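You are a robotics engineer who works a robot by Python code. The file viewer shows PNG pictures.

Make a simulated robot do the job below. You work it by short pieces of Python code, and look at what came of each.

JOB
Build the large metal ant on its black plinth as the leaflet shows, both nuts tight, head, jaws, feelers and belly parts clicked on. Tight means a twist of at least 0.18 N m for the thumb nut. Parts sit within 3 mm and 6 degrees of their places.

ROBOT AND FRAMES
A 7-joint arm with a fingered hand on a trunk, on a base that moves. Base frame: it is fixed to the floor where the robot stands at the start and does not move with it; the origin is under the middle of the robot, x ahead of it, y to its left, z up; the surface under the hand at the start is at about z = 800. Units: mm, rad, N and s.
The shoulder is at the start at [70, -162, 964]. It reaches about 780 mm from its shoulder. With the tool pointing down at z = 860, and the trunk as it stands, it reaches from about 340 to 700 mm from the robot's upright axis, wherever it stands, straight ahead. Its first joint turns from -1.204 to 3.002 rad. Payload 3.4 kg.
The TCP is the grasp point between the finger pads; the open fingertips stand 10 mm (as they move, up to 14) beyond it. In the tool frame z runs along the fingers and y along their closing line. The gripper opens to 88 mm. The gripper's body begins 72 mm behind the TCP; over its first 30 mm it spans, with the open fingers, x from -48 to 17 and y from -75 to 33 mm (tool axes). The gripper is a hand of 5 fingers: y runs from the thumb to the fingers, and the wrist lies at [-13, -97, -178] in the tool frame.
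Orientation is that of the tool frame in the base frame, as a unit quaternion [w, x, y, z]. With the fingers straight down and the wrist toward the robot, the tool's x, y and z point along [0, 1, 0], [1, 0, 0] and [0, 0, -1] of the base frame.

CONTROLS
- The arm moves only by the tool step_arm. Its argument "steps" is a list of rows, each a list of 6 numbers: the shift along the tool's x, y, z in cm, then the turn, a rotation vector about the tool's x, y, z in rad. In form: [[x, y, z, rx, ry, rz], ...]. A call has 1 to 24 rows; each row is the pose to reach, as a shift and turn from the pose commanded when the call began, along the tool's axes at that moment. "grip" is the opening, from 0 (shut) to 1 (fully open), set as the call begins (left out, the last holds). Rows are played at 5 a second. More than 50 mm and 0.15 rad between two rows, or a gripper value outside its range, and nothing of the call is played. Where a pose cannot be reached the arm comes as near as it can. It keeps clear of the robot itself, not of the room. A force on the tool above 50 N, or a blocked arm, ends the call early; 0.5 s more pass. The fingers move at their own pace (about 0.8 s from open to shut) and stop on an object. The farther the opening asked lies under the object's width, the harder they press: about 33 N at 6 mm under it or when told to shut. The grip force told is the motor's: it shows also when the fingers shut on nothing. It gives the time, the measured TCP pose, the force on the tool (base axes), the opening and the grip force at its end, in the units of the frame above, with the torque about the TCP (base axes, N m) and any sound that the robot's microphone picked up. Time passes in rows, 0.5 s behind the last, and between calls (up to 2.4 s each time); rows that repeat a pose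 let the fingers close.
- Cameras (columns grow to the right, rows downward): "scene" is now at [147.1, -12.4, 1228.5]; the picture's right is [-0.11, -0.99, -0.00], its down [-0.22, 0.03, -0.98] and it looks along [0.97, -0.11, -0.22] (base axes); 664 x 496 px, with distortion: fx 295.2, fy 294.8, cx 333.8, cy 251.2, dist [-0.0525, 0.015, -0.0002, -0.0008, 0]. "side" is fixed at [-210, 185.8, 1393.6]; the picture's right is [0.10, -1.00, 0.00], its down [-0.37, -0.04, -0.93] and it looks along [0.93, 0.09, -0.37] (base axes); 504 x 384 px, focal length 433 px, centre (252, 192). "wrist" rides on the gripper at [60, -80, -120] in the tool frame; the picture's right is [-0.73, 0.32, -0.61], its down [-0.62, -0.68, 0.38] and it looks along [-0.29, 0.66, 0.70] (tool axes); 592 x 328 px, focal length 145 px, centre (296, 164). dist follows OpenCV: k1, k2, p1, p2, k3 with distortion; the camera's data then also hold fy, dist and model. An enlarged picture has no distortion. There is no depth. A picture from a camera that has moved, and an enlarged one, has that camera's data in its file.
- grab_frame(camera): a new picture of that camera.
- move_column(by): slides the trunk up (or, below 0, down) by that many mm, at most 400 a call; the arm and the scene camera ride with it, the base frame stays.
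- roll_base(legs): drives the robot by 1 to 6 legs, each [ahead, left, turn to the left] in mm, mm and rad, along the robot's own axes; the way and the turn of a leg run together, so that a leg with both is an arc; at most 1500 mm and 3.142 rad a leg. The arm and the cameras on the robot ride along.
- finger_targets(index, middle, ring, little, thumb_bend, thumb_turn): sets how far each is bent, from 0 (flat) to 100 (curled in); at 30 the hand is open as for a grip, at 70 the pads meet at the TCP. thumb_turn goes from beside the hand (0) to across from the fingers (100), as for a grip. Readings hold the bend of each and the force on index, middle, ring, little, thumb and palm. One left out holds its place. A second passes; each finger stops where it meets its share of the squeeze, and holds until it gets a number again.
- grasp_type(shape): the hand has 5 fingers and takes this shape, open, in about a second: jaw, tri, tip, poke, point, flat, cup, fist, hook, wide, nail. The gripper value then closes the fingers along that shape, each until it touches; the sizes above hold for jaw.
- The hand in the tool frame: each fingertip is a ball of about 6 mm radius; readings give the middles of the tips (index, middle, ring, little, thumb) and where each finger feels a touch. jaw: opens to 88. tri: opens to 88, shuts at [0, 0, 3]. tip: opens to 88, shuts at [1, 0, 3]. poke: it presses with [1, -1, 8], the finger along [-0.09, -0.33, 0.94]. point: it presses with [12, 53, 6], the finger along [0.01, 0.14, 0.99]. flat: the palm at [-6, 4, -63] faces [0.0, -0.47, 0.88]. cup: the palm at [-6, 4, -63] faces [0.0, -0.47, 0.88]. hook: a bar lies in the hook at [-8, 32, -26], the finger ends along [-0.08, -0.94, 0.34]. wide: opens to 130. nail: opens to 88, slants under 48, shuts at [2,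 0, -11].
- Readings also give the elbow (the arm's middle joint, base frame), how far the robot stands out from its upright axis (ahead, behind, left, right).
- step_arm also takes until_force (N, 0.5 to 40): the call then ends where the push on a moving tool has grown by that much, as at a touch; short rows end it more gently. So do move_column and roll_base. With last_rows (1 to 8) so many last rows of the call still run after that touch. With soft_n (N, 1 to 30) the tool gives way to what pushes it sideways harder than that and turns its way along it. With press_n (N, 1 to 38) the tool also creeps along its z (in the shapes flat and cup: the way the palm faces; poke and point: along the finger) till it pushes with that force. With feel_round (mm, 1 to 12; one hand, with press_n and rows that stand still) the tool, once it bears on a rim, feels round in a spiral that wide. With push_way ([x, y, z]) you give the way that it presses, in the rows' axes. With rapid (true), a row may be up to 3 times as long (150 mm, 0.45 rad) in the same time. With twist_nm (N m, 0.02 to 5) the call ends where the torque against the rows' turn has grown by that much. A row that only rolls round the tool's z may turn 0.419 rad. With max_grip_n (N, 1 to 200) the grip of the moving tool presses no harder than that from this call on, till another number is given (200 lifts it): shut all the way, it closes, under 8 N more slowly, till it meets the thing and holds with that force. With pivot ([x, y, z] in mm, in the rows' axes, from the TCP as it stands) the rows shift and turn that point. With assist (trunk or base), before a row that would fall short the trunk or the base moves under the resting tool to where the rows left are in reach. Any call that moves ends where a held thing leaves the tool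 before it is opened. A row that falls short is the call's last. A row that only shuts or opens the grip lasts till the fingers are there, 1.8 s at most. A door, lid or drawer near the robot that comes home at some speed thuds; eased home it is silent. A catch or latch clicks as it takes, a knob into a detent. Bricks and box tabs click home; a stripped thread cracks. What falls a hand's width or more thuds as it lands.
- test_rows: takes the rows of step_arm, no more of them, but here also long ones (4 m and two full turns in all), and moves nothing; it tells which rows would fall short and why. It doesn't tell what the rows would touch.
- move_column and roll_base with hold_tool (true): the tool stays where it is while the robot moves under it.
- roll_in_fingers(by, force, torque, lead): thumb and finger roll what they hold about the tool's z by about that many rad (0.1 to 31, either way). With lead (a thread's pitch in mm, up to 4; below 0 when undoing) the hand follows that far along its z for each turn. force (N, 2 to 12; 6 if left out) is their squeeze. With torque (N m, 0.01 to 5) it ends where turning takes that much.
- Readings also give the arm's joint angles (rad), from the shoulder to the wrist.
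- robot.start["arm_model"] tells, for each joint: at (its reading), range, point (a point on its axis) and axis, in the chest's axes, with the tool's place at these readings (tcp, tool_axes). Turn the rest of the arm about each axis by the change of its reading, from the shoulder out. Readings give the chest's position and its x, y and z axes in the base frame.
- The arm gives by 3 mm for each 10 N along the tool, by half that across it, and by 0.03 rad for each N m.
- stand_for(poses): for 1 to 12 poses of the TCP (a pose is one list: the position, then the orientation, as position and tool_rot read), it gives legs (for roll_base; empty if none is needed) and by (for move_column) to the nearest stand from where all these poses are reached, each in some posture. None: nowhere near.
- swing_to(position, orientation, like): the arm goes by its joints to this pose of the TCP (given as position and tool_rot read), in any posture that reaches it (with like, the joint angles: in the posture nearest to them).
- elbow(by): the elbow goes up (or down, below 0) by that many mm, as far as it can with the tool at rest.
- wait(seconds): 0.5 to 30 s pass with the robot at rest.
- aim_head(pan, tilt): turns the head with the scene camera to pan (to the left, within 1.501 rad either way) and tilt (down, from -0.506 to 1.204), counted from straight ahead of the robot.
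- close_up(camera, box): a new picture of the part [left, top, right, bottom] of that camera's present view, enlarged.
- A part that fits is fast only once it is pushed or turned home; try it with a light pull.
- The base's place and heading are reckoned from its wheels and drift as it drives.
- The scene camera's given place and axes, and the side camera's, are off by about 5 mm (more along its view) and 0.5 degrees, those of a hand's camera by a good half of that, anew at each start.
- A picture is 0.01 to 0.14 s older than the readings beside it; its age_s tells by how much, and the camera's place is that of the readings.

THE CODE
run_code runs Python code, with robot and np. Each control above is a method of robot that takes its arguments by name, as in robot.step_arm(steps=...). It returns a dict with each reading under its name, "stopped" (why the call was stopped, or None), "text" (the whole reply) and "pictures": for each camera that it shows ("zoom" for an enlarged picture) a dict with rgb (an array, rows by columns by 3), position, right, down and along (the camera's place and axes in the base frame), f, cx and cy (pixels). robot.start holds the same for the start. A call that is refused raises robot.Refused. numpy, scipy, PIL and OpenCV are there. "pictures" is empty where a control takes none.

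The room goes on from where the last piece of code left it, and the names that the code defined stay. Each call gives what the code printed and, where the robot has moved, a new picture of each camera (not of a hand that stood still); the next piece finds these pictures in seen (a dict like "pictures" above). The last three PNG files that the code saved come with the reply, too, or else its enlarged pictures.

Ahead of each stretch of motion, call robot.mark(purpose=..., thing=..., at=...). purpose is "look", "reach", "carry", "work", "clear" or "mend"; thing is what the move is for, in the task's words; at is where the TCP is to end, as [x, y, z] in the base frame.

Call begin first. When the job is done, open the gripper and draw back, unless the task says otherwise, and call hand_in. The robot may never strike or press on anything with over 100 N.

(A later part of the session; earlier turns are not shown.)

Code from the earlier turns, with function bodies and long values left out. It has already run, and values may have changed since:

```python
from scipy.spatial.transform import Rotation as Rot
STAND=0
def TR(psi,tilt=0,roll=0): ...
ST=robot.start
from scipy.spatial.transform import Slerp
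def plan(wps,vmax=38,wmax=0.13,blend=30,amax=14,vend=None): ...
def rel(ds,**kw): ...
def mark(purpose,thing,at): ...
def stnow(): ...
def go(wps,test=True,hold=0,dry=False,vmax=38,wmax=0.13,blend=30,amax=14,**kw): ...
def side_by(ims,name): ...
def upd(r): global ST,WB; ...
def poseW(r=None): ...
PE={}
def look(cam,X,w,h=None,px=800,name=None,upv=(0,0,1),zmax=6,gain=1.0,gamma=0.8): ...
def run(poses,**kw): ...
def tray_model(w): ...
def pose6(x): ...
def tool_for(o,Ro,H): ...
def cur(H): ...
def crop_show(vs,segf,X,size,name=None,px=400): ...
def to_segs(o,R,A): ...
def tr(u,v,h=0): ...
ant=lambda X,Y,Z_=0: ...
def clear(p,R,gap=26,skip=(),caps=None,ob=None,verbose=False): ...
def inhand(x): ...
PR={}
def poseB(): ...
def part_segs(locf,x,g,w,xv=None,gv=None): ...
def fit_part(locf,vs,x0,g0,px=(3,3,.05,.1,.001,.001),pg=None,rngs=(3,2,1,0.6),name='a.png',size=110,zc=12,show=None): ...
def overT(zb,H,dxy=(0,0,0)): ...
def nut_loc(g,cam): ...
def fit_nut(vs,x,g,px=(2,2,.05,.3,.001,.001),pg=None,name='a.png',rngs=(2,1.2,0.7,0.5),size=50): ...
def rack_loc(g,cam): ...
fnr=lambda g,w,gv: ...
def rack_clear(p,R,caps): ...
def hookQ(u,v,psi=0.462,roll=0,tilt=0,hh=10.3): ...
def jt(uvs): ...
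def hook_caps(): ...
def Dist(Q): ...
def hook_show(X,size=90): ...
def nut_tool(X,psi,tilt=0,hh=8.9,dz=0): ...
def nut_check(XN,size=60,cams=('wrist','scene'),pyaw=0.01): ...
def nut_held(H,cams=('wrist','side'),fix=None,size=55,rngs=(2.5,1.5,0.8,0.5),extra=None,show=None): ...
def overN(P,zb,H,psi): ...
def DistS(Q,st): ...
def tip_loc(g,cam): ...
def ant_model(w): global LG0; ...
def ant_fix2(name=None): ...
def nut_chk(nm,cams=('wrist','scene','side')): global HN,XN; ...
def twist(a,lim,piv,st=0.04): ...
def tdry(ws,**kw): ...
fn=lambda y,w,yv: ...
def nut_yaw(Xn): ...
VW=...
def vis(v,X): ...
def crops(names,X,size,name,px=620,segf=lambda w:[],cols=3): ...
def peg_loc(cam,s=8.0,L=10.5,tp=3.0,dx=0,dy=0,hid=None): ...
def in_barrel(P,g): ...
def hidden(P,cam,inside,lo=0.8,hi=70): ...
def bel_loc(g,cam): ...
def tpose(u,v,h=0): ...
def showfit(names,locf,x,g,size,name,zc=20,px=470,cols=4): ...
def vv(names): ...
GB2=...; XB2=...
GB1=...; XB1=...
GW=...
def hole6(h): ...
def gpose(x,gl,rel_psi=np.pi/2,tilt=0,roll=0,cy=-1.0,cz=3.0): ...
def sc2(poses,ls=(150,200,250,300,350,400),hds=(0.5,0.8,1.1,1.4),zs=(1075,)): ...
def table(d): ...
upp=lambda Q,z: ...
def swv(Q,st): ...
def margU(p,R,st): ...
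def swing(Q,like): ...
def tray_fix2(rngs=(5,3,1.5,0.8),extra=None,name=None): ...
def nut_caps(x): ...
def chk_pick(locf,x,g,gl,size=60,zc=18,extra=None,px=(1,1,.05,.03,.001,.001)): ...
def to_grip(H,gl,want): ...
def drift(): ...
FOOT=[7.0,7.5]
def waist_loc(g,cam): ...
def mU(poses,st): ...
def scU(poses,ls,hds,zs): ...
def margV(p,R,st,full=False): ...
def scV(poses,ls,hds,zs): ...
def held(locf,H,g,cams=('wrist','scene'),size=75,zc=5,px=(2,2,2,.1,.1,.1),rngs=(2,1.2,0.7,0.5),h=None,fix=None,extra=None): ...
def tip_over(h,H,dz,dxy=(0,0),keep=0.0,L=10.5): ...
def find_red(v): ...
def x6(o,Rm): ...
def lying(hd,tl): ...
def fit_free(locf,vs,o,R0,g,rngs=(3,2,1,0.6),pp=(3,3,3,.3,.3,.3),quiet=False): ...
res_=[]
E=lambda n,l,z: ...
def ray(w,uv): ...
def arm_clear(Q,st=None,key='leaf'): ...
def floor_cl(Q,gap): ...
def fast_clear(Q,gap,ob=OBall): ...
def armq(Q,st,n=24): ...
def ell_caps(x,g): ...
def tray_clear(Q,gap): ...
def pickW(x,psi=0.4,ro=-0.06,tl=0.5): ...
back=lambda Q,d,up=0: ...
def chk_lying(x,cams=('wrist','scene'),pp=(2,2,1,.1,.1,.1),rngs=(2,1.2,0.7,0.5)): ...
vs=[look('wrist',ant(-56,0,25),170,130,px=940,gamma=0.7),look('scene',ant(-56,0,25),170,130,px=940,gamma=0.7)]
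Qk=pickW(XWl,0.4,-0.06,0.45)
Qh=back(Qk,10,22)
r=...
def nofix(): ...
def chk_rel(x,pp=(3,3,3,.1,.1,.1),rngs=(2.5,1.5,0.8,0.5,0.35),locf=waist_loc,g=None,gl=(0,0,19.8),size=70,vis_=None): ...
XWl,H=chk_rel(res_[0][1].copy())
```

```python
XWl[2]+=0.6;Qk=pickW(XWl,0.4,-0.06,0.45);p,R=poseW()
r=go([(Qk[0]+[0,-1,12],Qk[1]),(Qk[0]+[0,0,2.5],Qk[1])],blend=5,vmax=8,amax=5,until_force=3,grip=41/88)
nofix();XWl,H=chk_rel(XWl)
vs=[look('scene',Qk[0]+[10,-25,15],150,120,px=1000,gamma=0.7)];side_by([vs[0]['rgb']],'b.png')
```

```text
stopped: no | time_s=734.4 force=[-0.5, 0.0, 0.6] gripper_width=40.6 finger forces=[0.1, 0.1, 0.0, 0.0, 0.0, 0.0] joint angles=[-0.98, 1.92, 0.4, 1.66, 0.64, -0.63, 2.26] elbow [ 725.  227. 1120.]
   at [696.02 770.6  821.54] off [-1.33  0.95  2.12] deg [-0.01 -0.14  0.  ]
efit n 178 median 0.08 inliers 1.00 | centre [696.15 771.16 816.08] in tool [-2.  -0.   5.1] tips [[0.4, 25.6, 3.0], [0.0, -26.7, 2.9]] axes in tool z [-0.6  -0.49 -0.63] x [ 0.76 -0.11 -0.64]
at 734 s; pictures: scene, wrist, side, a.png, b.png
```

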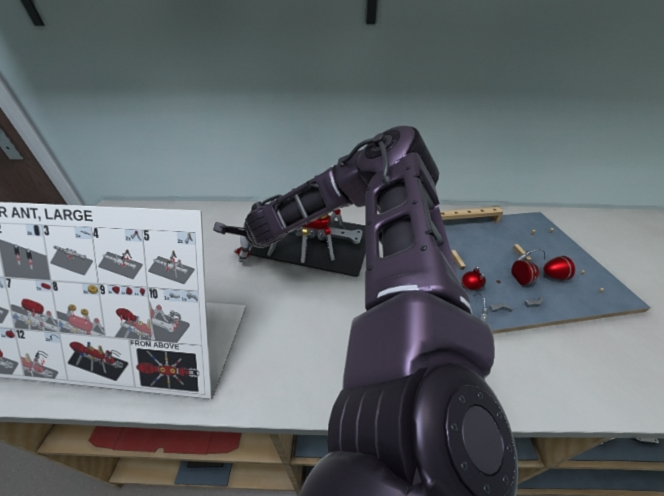

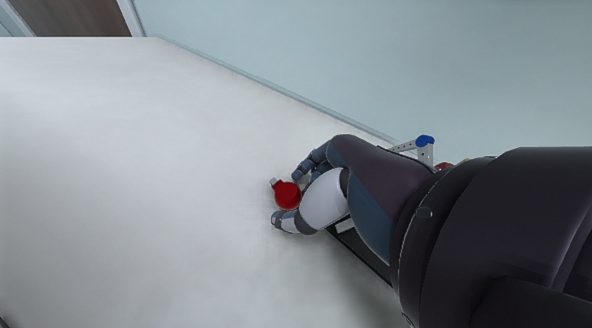

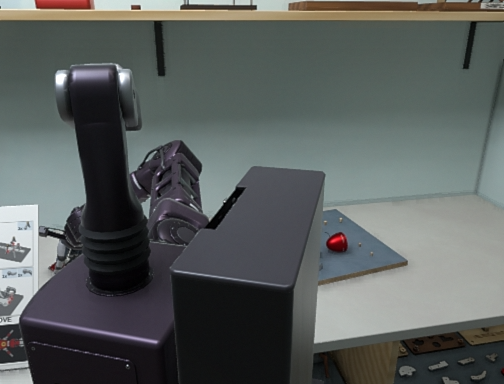

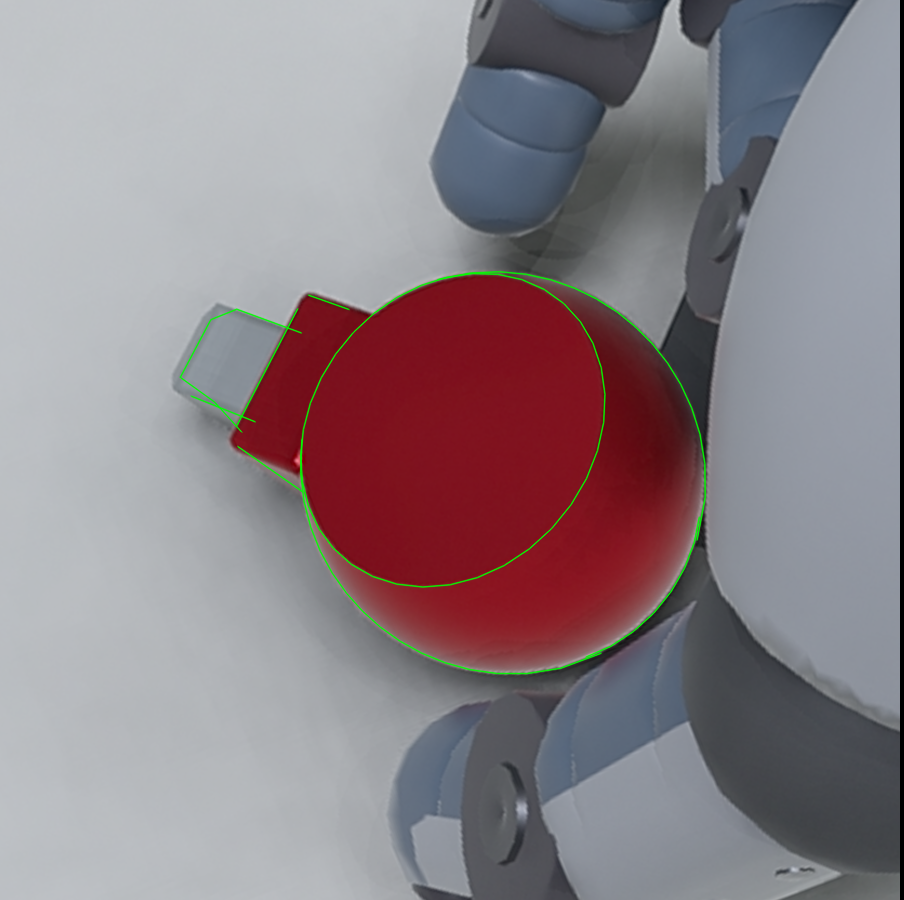

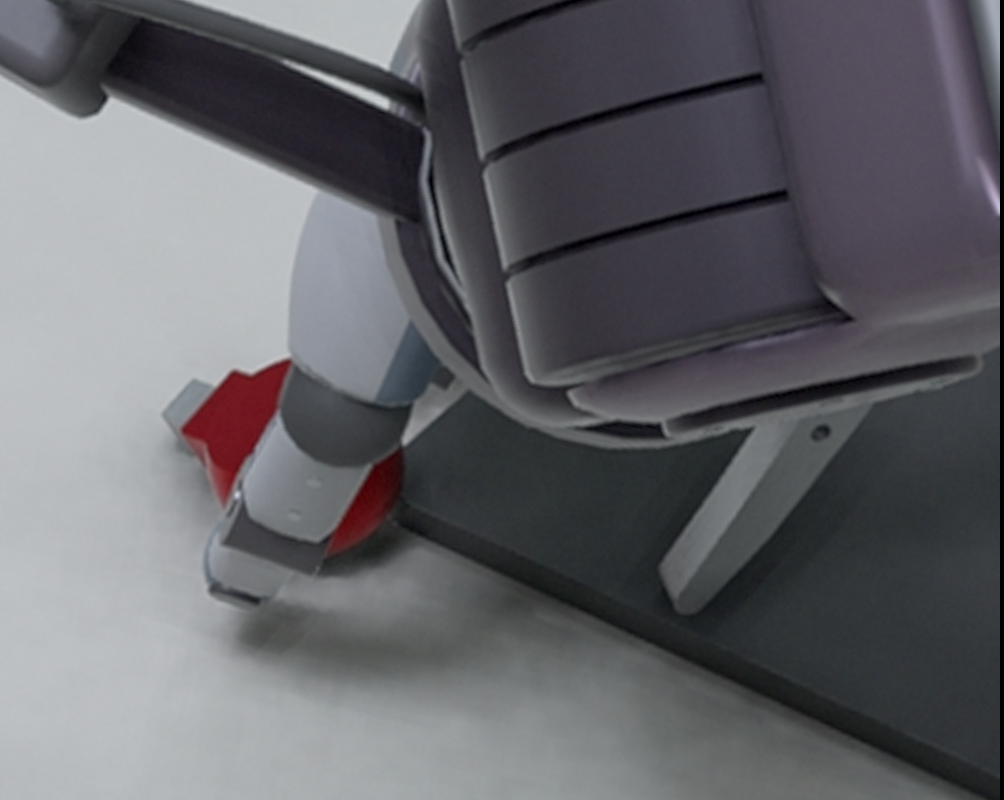

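```python
p,R=poseW();d=R@np.array([-2.3,0.0,3.2])
r=rel([d*0.6,d],grip=36/88,until_force=3)
nofix();XWl,H=chk_rel(XWl,pp=(2,2,2,.03,.03,.03),rngs=(1.5,0.8,0.5,0.35))
```

```text
stopped: no | time_s=735.2 force=[0.0, -0.5, -0.9] gripper_width=35.5 finger forces=[0.1, 0.0, 0.0, 0.0, 0.0, 0.0] joint angles=[-1.0, 1.92, 0.41, 1.66, 0.62, -0.63, 2.27] elbow [ 728.  229. 1116.]
   at [696.86 769.38 816.63]
efit n 175 median 0.08 inliers 1.00 | centre [696.5  771.12 815.25] in tool [1.  0.3 2. ] tips [[-0.6, 24.1, 3.2], [0.0, -24.1, 2.9]] axes in tool z [-0.62 -0.49 -0.61] x [ 0.74 -0.12 -0.66]
at 735 s; pictures: scene, wrist, side, a.png
```

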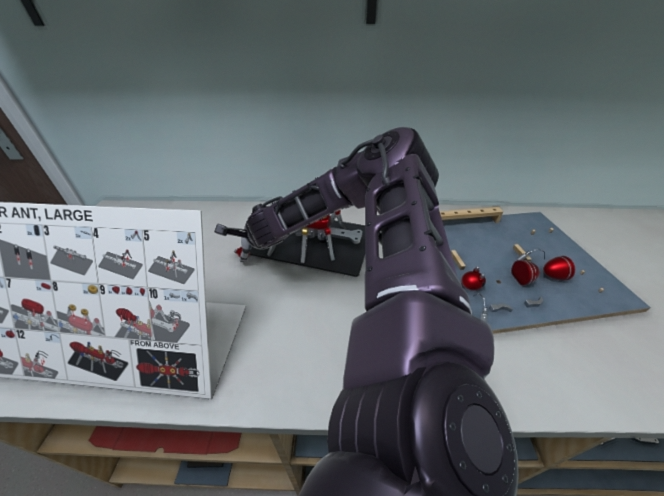

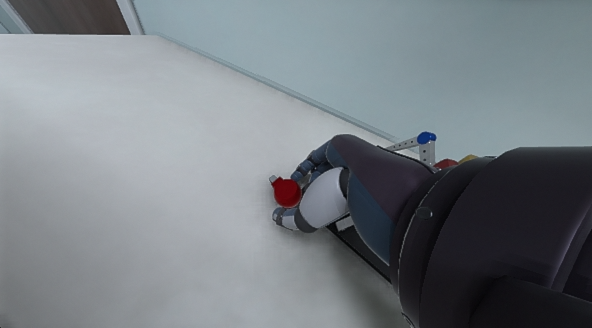

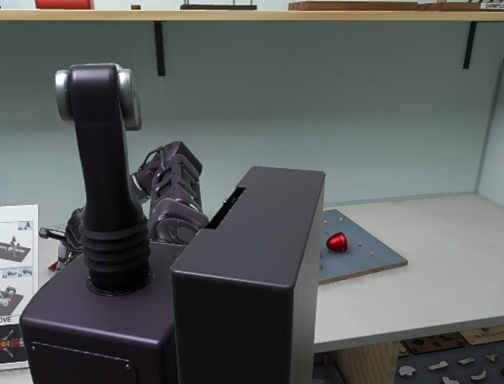

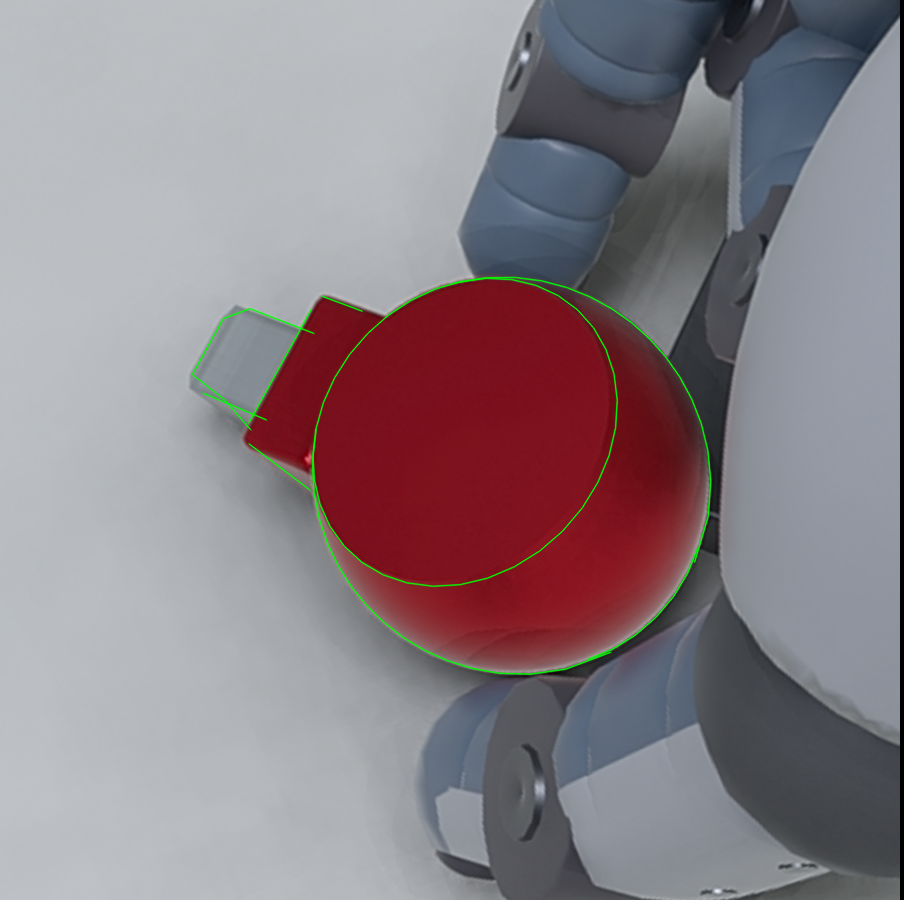

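```python
p,R=poseW();d=R@np.array([1.0,0.2,-0.3])
r=rel([d,d,d],grip=0,max_grip_n=4.5)
if min(r['finger forces'][0],r['finger forces'][4])<2.5: r=rel([[0,0,0]]*2,grip=0,max_grip_n=4.5)
nofix();XWl,HW=chk_rel(XWl,pp=(2,2,2,.1,.1,.1),rngs=(2,1.2,0.8,0.5,0.35))
xT=tpose(115,115.2);xT[3]+=np.pi;Qp=tool_for(*pose6(xT),HW);print(tray_clear(Qp,38),margV(*Qp,stnow(),True),margV(*upp(Qp,25),stnow(),True))
p,R=poseW();Rm=Slerp([0,1],Rot.from_matrix([R,Qp[1]]))
ws=[(p+[-1,4,25],R),(p+[5,-5,100],Rm(0.1).as_matrix()),(np.array([740,500,935.]),Rm(0.5).as_matrix()),(Qp[0]+[0,20,85],Qp[1]),upp(Qp,28)]
print(tdry(ws,blend=20),[clear(*q,38,skip=('posts','waist'))[0] for q in plan(ws,38,0.13,20,12)])
```

```text
stopped: no | time_s=736.3 force=[-0.2, 0.3, 1.7] gripper_width=24.7 finger forces=[4.3, 0.1, 0.1, 0.0, 4.3, 0.0] joint angles=[-0.99, 1.92, 0.41, 1.66, 0.63, -0.63, 2.27] elbow [ 727.  230. 1112.]
   > mean force: [0.16, -0.14, -0.01]
   > touch: [[-0.9, 14.8, 3.7], -, -, -, [0.4, -15.2, 4.4]]
   at [696.15 770.18 818.76]
efit n 150 median 0.07 inliers 1.00 | centre [696.33 770.96 814.95] in tool [-1.1  0.2  3.7] tips [[-0.1, 17.6, 4.2], [-0.4, -18.8, 1.7]] axes in tool z [-0.59 -0.53 -0.61] x [ 0.76 -0.13 -0.63]
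1.0451720324402487 (np.float64(0.41), [-0.16, 2.16, -1.56, 1.67, 1.64, -0.29, 0.56], 426) (np.float64(0.34), [-0.1, 2.22, -1.58, 1.69, 1.74, -0.33, 0.42], 423)
(22, 'every row is in reach') [(0.3, 'floor'), (20.6, 'B2'), (34.7, 'B2'), (57.1, 'B2'), (48.6, 'B2'), (30.8, 'B2'), (39.5, 'B2'), (31.6, 'Y2'), (36.0, 'R1'), (46.0, 'R1'), (70.4, 'R1'), (90.2, 'spine'), (100.0, 'floor'), (97.8, 'floor'), (95.7, 'floor'), (87.1, 'head'), (58.9, 'head'), (42.6, 'head'), (45.1, 'head'), (35.9, 'head'), (31.5, 'head'), (26.3, 'head')]
at 736 s; pictures: scene, wrist, side, a.png
```

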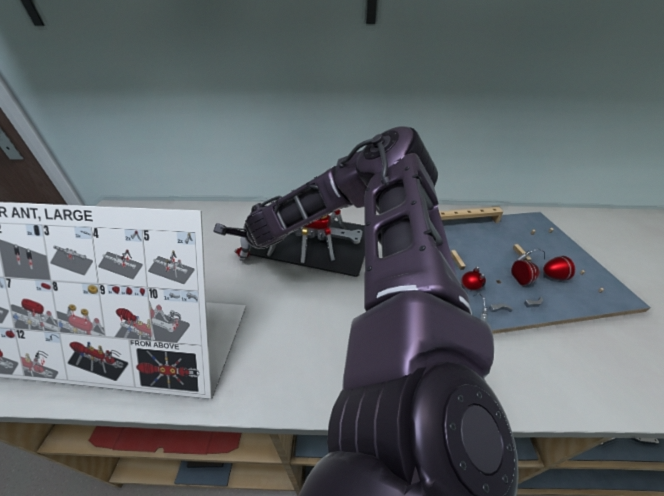

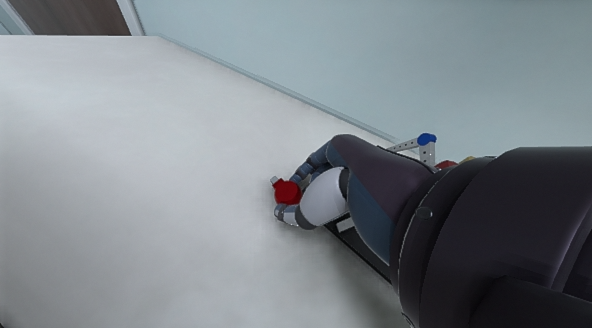

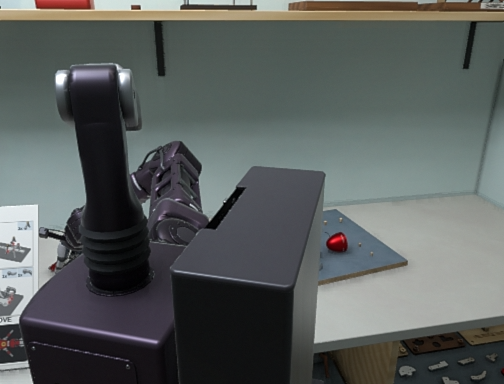

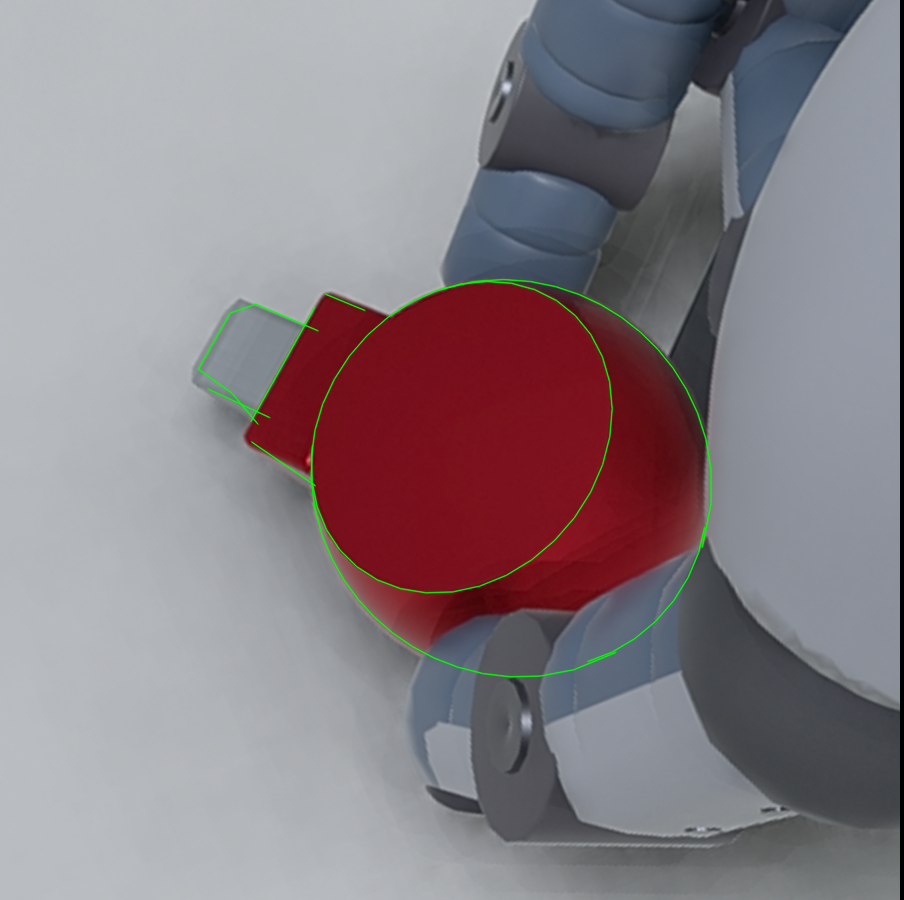

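```python
mark('mend','fallen waist: back to its tray hole',Qp[0])
r=rel([[-0.5,1,5],[-1,3,16]])
r=upd(robot.wait(seconds=1.0));print(r['fingertips'],r['finger forces'],r.get('mean force'))
nofix();XWl,HW=chk_rel(cur(HW),pp=(2,2,2,.1,.1,.1),rngs=(2,1.2,0.8,0.5,0.35))
```

```text
stopped: no | time_s=737.3 force=[-0.5, 0.2, -0.6] gripper_width=24.8 finger forces=[3.3, 0.1, 0.1, 0.0, 3.3, 0.1] joint angles=[-0.92, 1.92, 0.39, 1.68, 0.69, -0.65, 2.21] elbow [ 726.  227. 1124.]
   > touch: [[-0.1, 14.7, 3.0], -, -, -, [-0.1, -14.5, 3.9]]
   at [694.36 773.66 835.44]
[[-0.4, 18.4, 2.9], [-7.2, -3.3, -45.3], [-20.8, -5.1, -52.1], [-29.6, -5.5, -57.2], [-0.6, -19.9, 2.2]] [3.3, 0.0, 0.0, 0.0, 3.3, 0.0] [-0.15, -0.21, -0.49]
efit n 161 median 0.04 inliers 1.00 | centre [694.36 773.91 832.1 ] in tool [-1.2 -0.1  3.2] tips [[-0.4, 18.4, 2.9], [-0.6, -19.9, 2.2]] axes in tool z [-0.58 -0.53 -0.61] x [ 0.77 -0.13 -0.62]
at 738 s; pictures: scene, wrist, side, a.png
```

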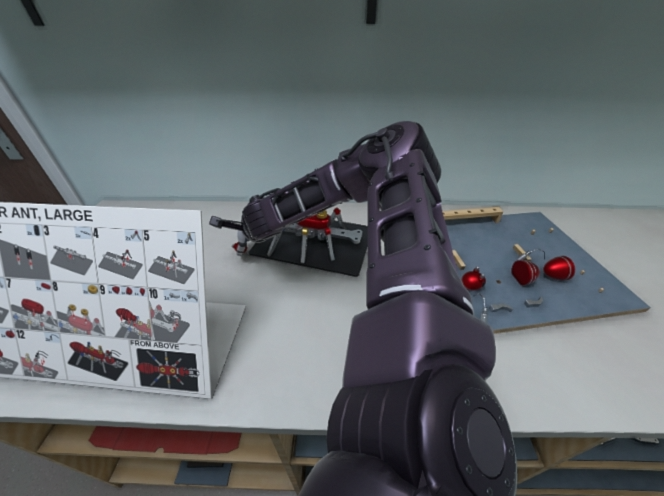

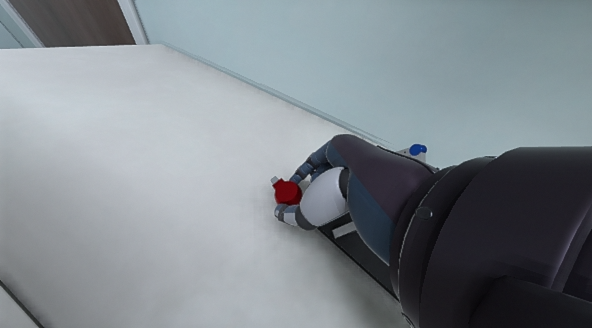

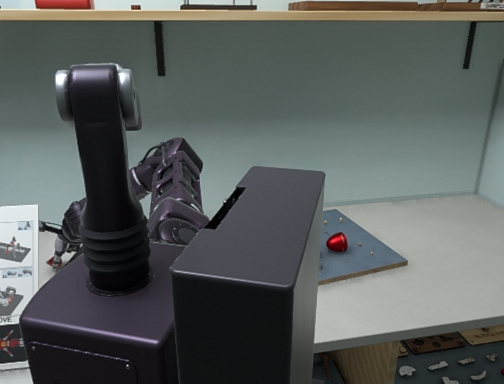

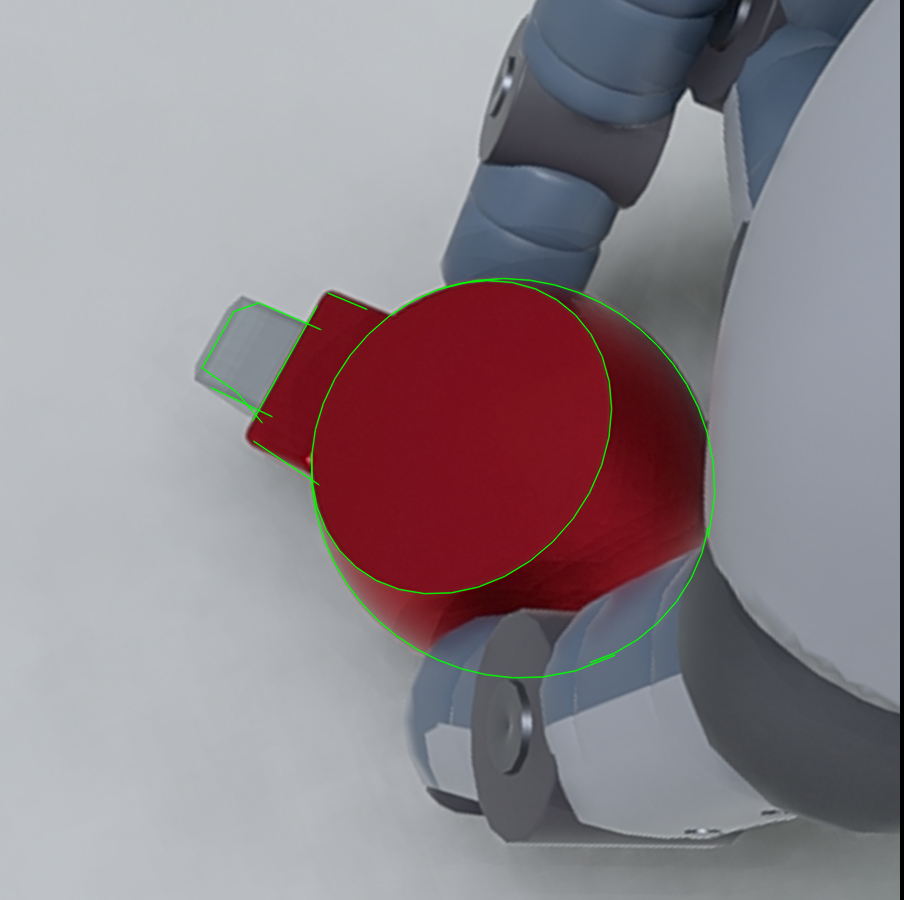

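```python
Qp=tool_for(*pose6(xT),HW);p,R=poseW();Rm=Slerp([0,1],Rot.from_matrix([R,Qp[1]]));TOFF=np.array([2.5,4.4,0])
ws=[(p+[0,2,20],R),(p+[5,-5,85],Rm(0.1).as_matrix()),(np.array([740,500,935.]),Rm(0.5).as_matrix()),(Qp[0]+TOFF+[0,20,85],Qp[1]),(Qp[0]+TOFF+[0,0,26],Qp[1])]
r=go(ws,blend=20,amax=12)
if not r['stopped']:
    tray_fix2(extra=lambda w:part_segs(bel_loc,XB1,GB1,w)+part_segs(bel_loc,XB2,GB2,w),name='b.png')
    def hole_segs(u,v,s=8.6): 
        c=[tr(u+a*s/2,v+b*s/2,0) for a,b in ((1,1),(-1,1),(-1,-1),(1,-1))];return [(c[i]*.88+c[(i+1)%4]*.12,c[i]*.12+c[(i+1)%4]*.88) for i in range(4)]
    XW,HW,vs=held(waist_loc,HW,GW,h=xT,fix=lambda w:tray_model(w),extra=lambda w:hole_segs(115,115.2),size=85,zc=-2)
    print(HW[0]+HW[1]@[0,0,19.8])
```

```text
stopped: no | time_s=743.7 force=[0.2, -0.6, -0.2] gripper_width=23.9 finger forces=[3.1, 0.1, 0.0, 0.0, 3.1, 0.0] joint angles=[0.56, 2.24, -1.66, 1.69, 1.4, -0.81, 0.41] elbow [ 615.   59. 1215.]
   > touch: [[-0.3, 14.8, 3.0], -, -, -, [0.2, -14.1, 4.0]]
   at [790.96 187.39 860.28] off [ 0.48 -0.54 -2.62] deg [-0.18  0.    0.02]
efit n 327 median 0.04 inliers 0.91 | hand pose fix [-3.54 -4.5   0.19] [-0.04 -0.02  0.14] (was [-0.45 -0.2  -0.42] )
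view fixes [[1.3, 0.9]]
efit n 129 median 0.08 inliers 0.97 | pose [788.19 180.78 840.01] [116.68  -0.04  -1.  ] shape 
off seat [ 0.39 -0.35 24.09] peg tip [ 0.4  -0.53 13.6 ] deg about x,y,z [-1.  -0.   0.2]
[-0.66 -0.15  2.52]
at 744 s; pictures: scene, wrist, side, b.png, a.png
```

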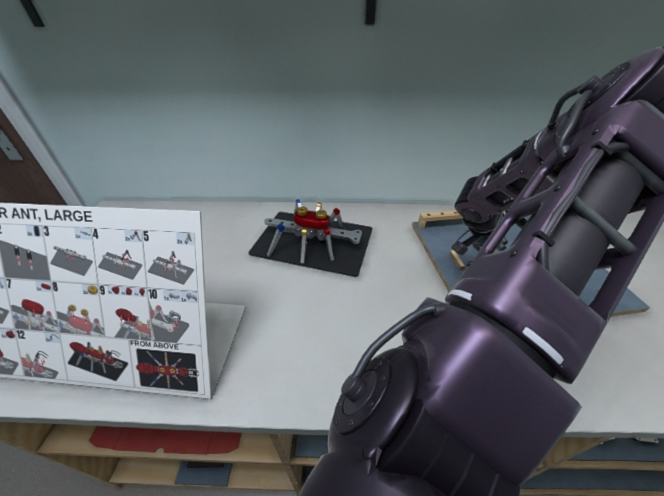

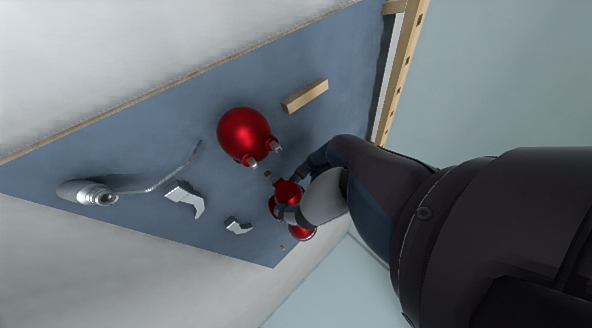

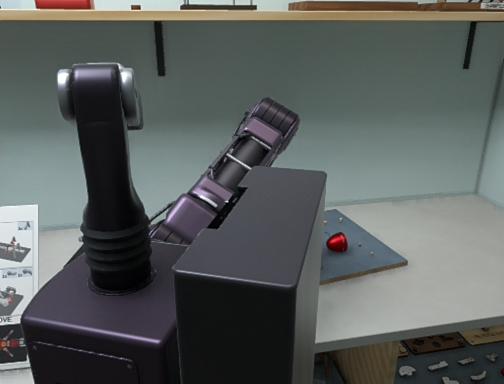

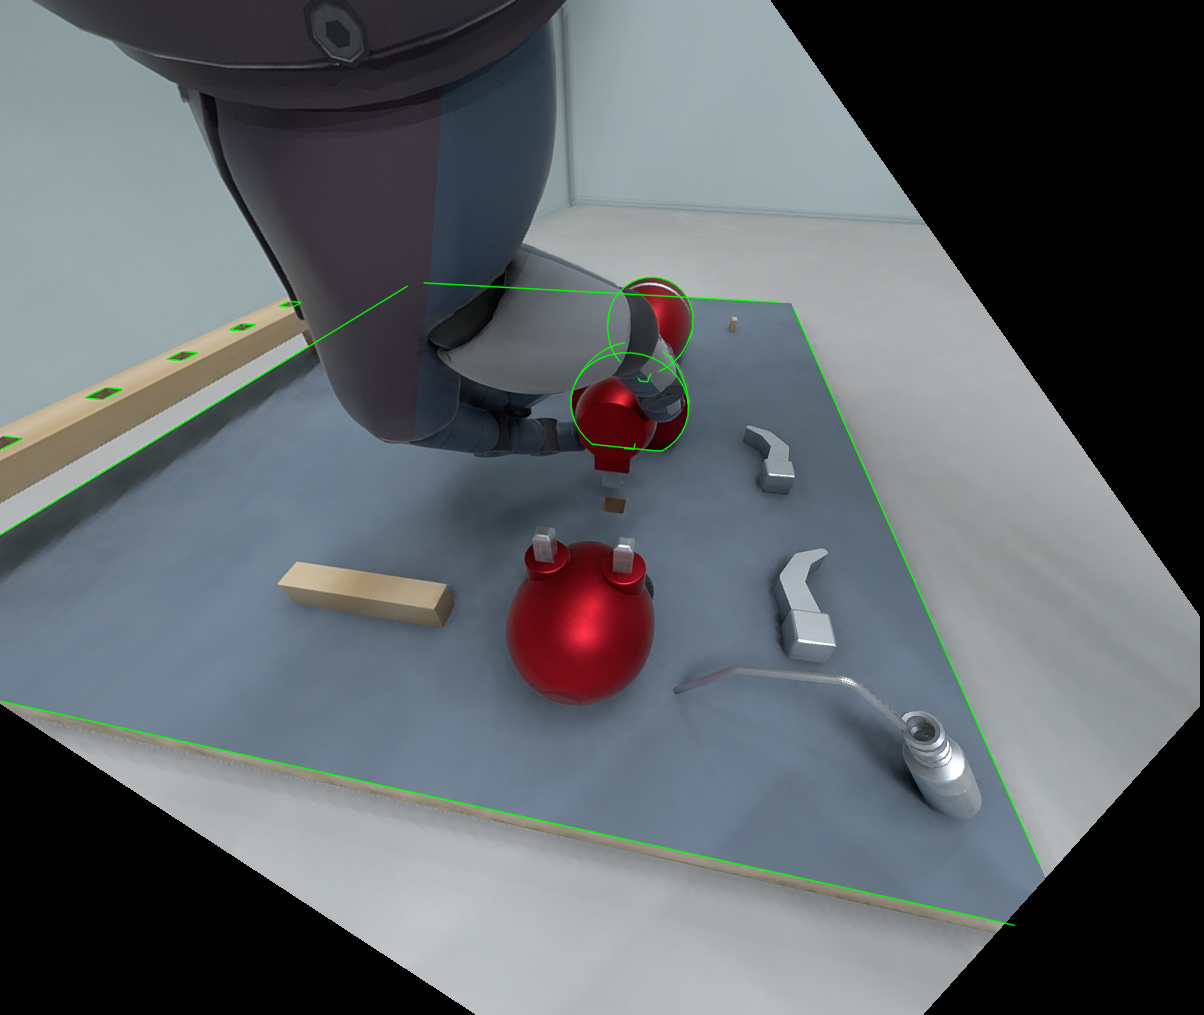

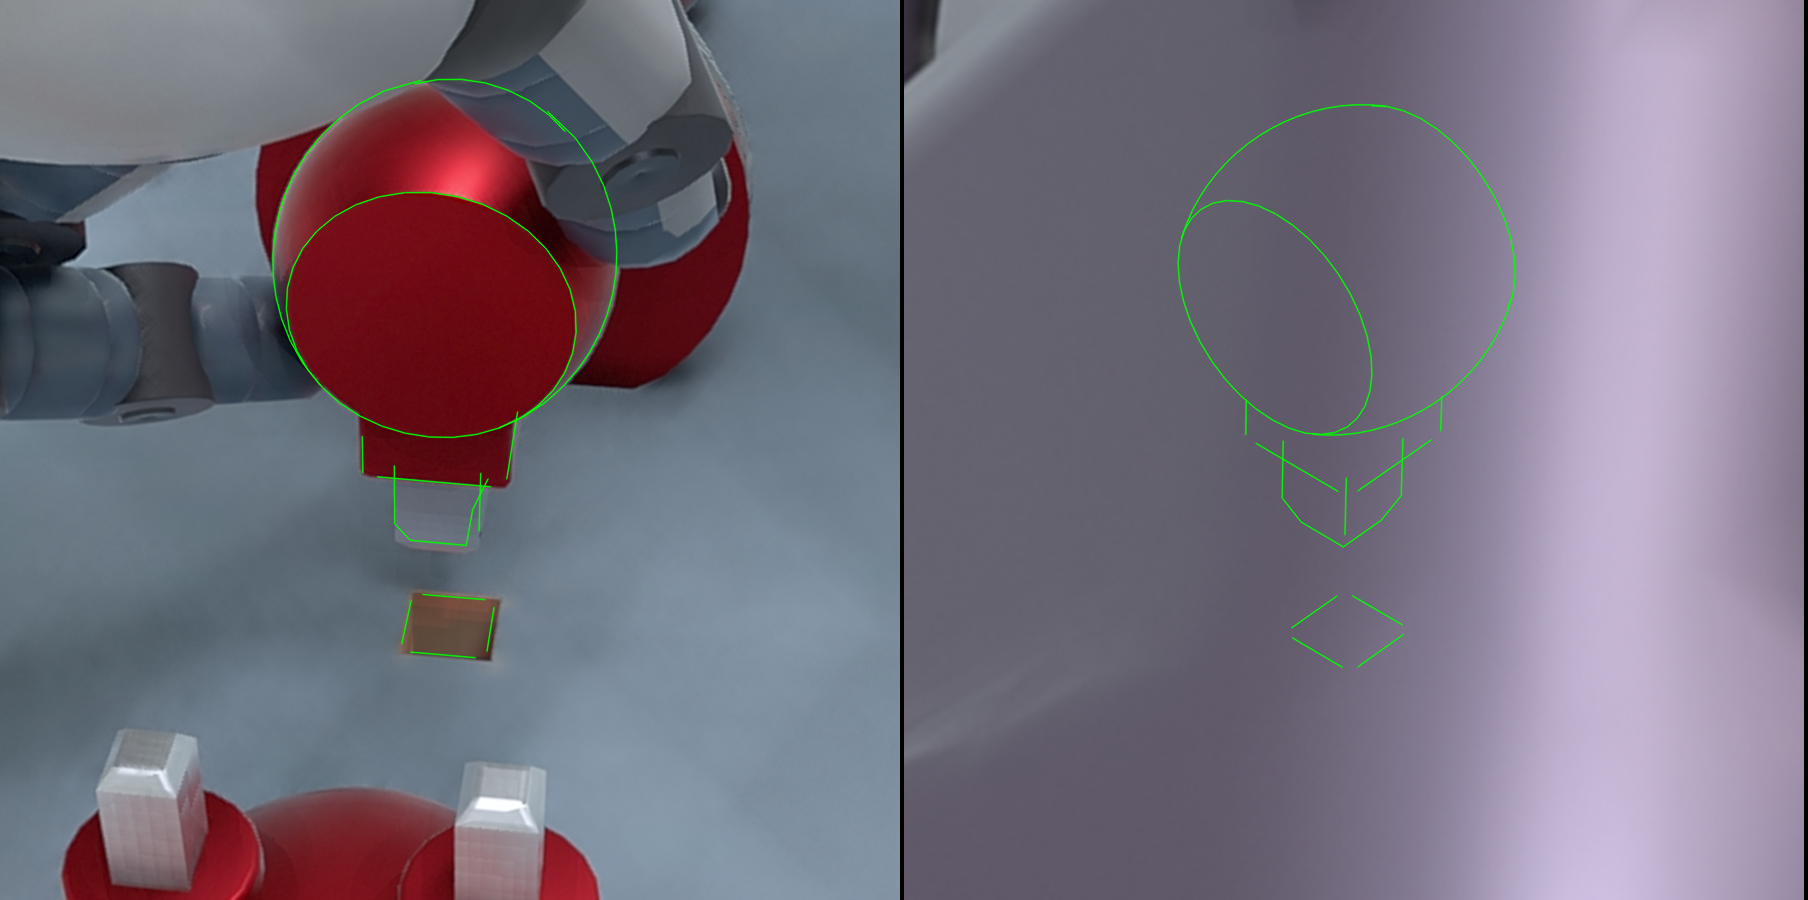

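```python
VW['V_head']=look('wrist',tr(55,115,28),90,100,px=1000,gamma=0.7)
VW['V_jaws']=look('wrist',tr(110,45,8),120,130,px=1300,gamma=0.8)
VW['V_fe1']=look('wrist',tr(24,55,18),150,110,px=1400,gamma=0.8)
def peg_loc(cam,s=8.0,L=11.0,tp=1.8,dx=0,dy=0,hid=None):
    h=s/2;t=h-0.75;out=[];mask=[];C=np.array([[1,1],[-1,1],[-1,-1],[1,-1]],float)
    N=np.array([[0,1],[-1,0],[0,-1],[1,0]],float);c2=cam[:2]-[dx,dy];fv=[(n@c2)>h for n in N]
    for i in range(4):
        c=C[i];d=C[(i+1)%4];o=np.array([dx,dy]);sil=fv[i]!=fv[i-1]
        out+=[([*(o+c*h),-2.5],[*(o+c*h),-(L-tp)]),([*(o+c*h),-(L-tp)],[*(o+c*t),-L]),([*(o+c*t),-L],[*(o+d*t),-L])];mask+=[sil,False,fv[i]]
    return [(np.array(a,float),np.array(b,float)) for a,b in out],mask
FOOT[0]=6.75;xT=tpose(115.05,114.95);xT[3]+=np.pi
XW,_=fit_part(waist_loc,vs[:1],XW,GW,px=(1,1,1,.05,.05,.05),rngs=(1,0.7,0.5),name=None);HW=inhand(XW)
r=run([tip_over(xT,HW,z,L=11) for z in (21,17,14.5,13.5)],until_force=2)
tray_fix2(extra=lambda w:part_segs(bel_loc,XB1,GB1,w)[:40]+hole_segs(115.05,114.95,9.4))
XW,HW,vs=held(waist_loc,HW,GW,cams=('wrist',),h=xT,extra=lambda w:hole_segs(115.05,114.95,9.4),size=60,zc=0,px=(1,1,1,.05,.05,.05))
```

```text
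efit n 135 median 0.08 inliers 0.99 | pose [788.21 180.71 840.08] [116.6    0.17  -1.01] shape 
stopped: no | time_s=744.9 force=[-0.1, -0.1, -0.3] gripper_width=23.9 finger forces=[3.2, 0.0, 0.0, 0.0, 3.1, 0.2] joint angles=[0.56, 2.22, -1.68, 1.66, 1.42, -0.81, 0.4] elbow [ 622.   55. 1212.]
   > touch: [[0.4, 14.6, 2.8], -, -, -, [0.4, -14.4, 3.9]]
   at [790.65 186.8  851.63] off [2.61 4.29 1.41] deg [ 0.07  0.14 -0.39]
Traceback (most recent call last):
  File "code239", line 7, in tray_fix2
    wfix([v2],lambda w:tray_model(w)+(extra(w) if extra else []),rngs=rngs,prior=(2,2,.7),name=name);return v2
    ~~~~^^^^^^^^^^^^^^^^^^^^^^^^^^^^^^^^^^^^^^^^^^^^^^^^^^^^^^^^^^^^^^^^^^^^^^^^^^^^^^^^^^^^^^^^^^^^
  File "code81", line 22, in wfix
    x=efit(vs,lambda x,w:model(w),p0,rngs=rngs,prior=list(prior)+[rp]*3,corf=cf,thr=thr);PE[k]=x[:3];PR[k]=x[3:];print('hand pose fix',x[:3],np.degrees(x[3:]),'(was',p0[:3],')')
  File "code89", line 8, in efit
    m=edge_meas(v,sg,max(2,rg*sc_),thr=thr,w=w)
  File "code32", line 8, in edge_meas
    A,B,pol=sg[:3]
    ^^^^^^^
ValueError: not enough values to unpack (expected 3, got 2)
at 745 s; pictures: scene, wrist, side, 4868_zoom.png, 4869_zoom.png, 4870_zoom.png
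```

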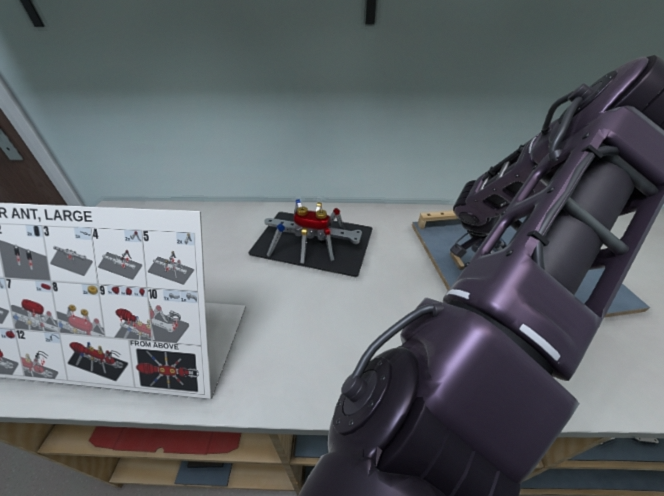

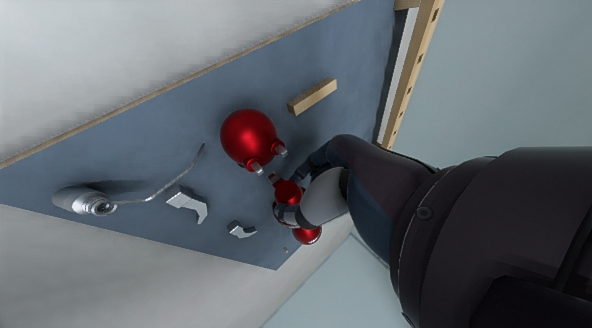

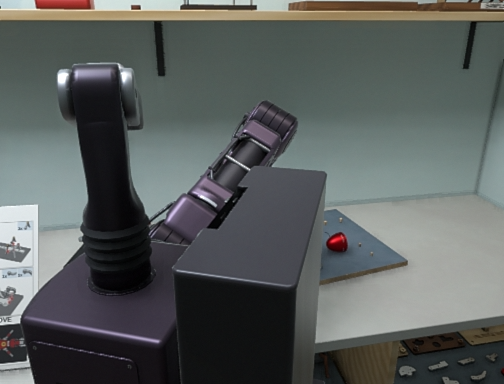

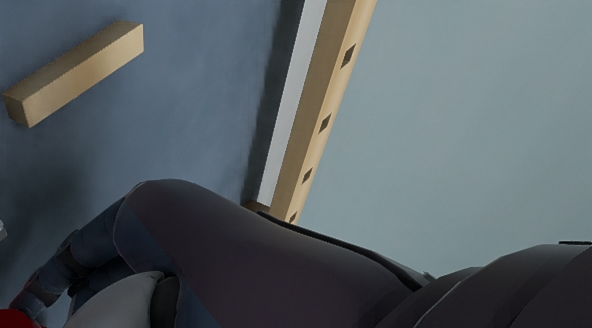

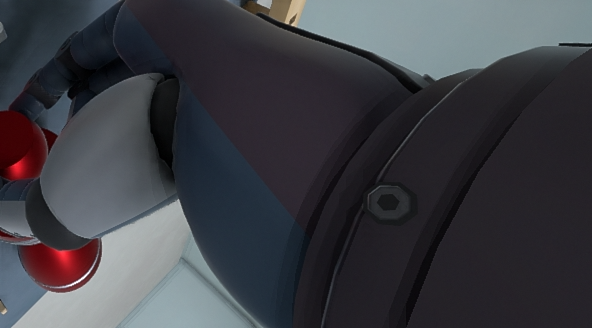

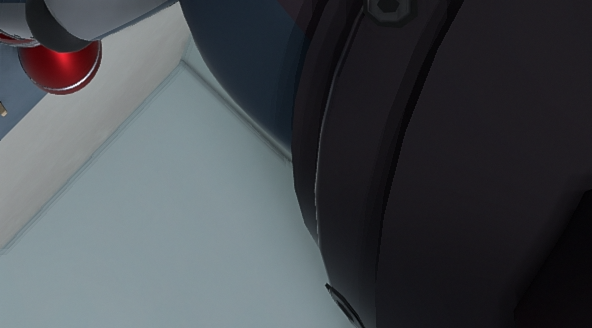

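```python
_hs=hole_segs
def hole_segs(u,v,s=9.4): return to_segs(np.zeros(3),np.eye(3),np.array(_hs(u,v,s)))
tray_fix2()
XW,HW,vs=held(waist_loc,HW,GW,cams=('wrist',),h=xT,extra=lambda w:hole_segs(115.05,114.95),size=60,zc=0,px=(1,1,1,.05,.05,.05))
```

```text
efit n 219 median 0.04 inliers 0.99 | hand pose fix [-2.24 -4.86 -0.54] [-0.1  -0.05  0.06] (was [ 0.41 -0.28 -0.67] )
view fixes []
efit n 200 median 0.08 inliers 0.98 | pose [788.16 179.5  830.74] [116.55  -0.05   0.1 ] shape 
off seat [-0.7   0.   14.83] peg tip [-0.69  0.02  4.33] deg about x,y,z [ 0.1 -0.   0.1]
at 745 s; pictures: a.png
```

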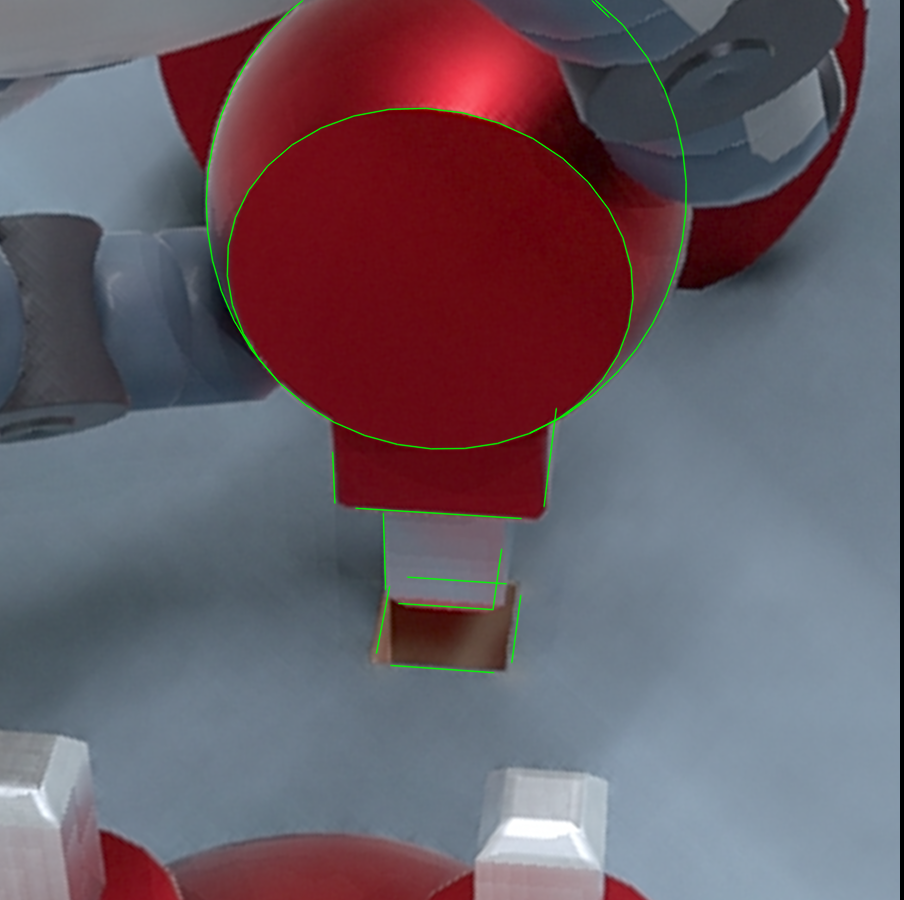

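```python
r=run([tip_over(xT,HW,z,L=11,dxy=(-0.15,0.1)) for z in (13,11.5,10,8.5,6.5,4.5,2.5)],until_force=1.8)
tray_fix2()
XW,HW,vs=held(waist_loc,HW,GW,cams=('wrist',),h=xT,extra=lambda w:hole_segs(115.05,114.95),size=70,zc=8,px=(1,1,1,.05,.05,.05))
```

```text
stopped: no | time_s=746.8 force=[-0.1, 0.0, 0.3] gripper_width=23.9 finger forces=[3.3, 0.0, 0.1, 0.0, 3.0, 0.1] joint angles=[0.56, 2.18, -1.7, 1.66, 1.4, -0.79, 0.44] elbow [ 628.   57. 1203.]
   > touch: [[0.1, 15.1, 2.7], -, -, -, [-0.1, -14.3, 4.5]]
   at [790.81 187.71 838.13] off [ 3.01  5.13 -1.3 ] deg [ 0.14  0.17 -0.02]
efit n 219 median 0.04 inliers 0.99 | hand pose fix [-2.64 -4.68  1.11] [-0.13 -0.03  0.09] (was [ 0.31 -0.08  0.03] )
view fixes []
efit n 154 median 0.07 inliers 0.99 | pose [788.17 180.51 818.21] [116.22  -0.07  -0.64] shape 
off seat [ 0.21 -0.46  2.29] peg tip [ 0.22 -0.58 -8.21] deg about x,y,z [-0.6 -0.1 -0.2]
at 747 s; pictures: scene, wrist, side, a.png
```

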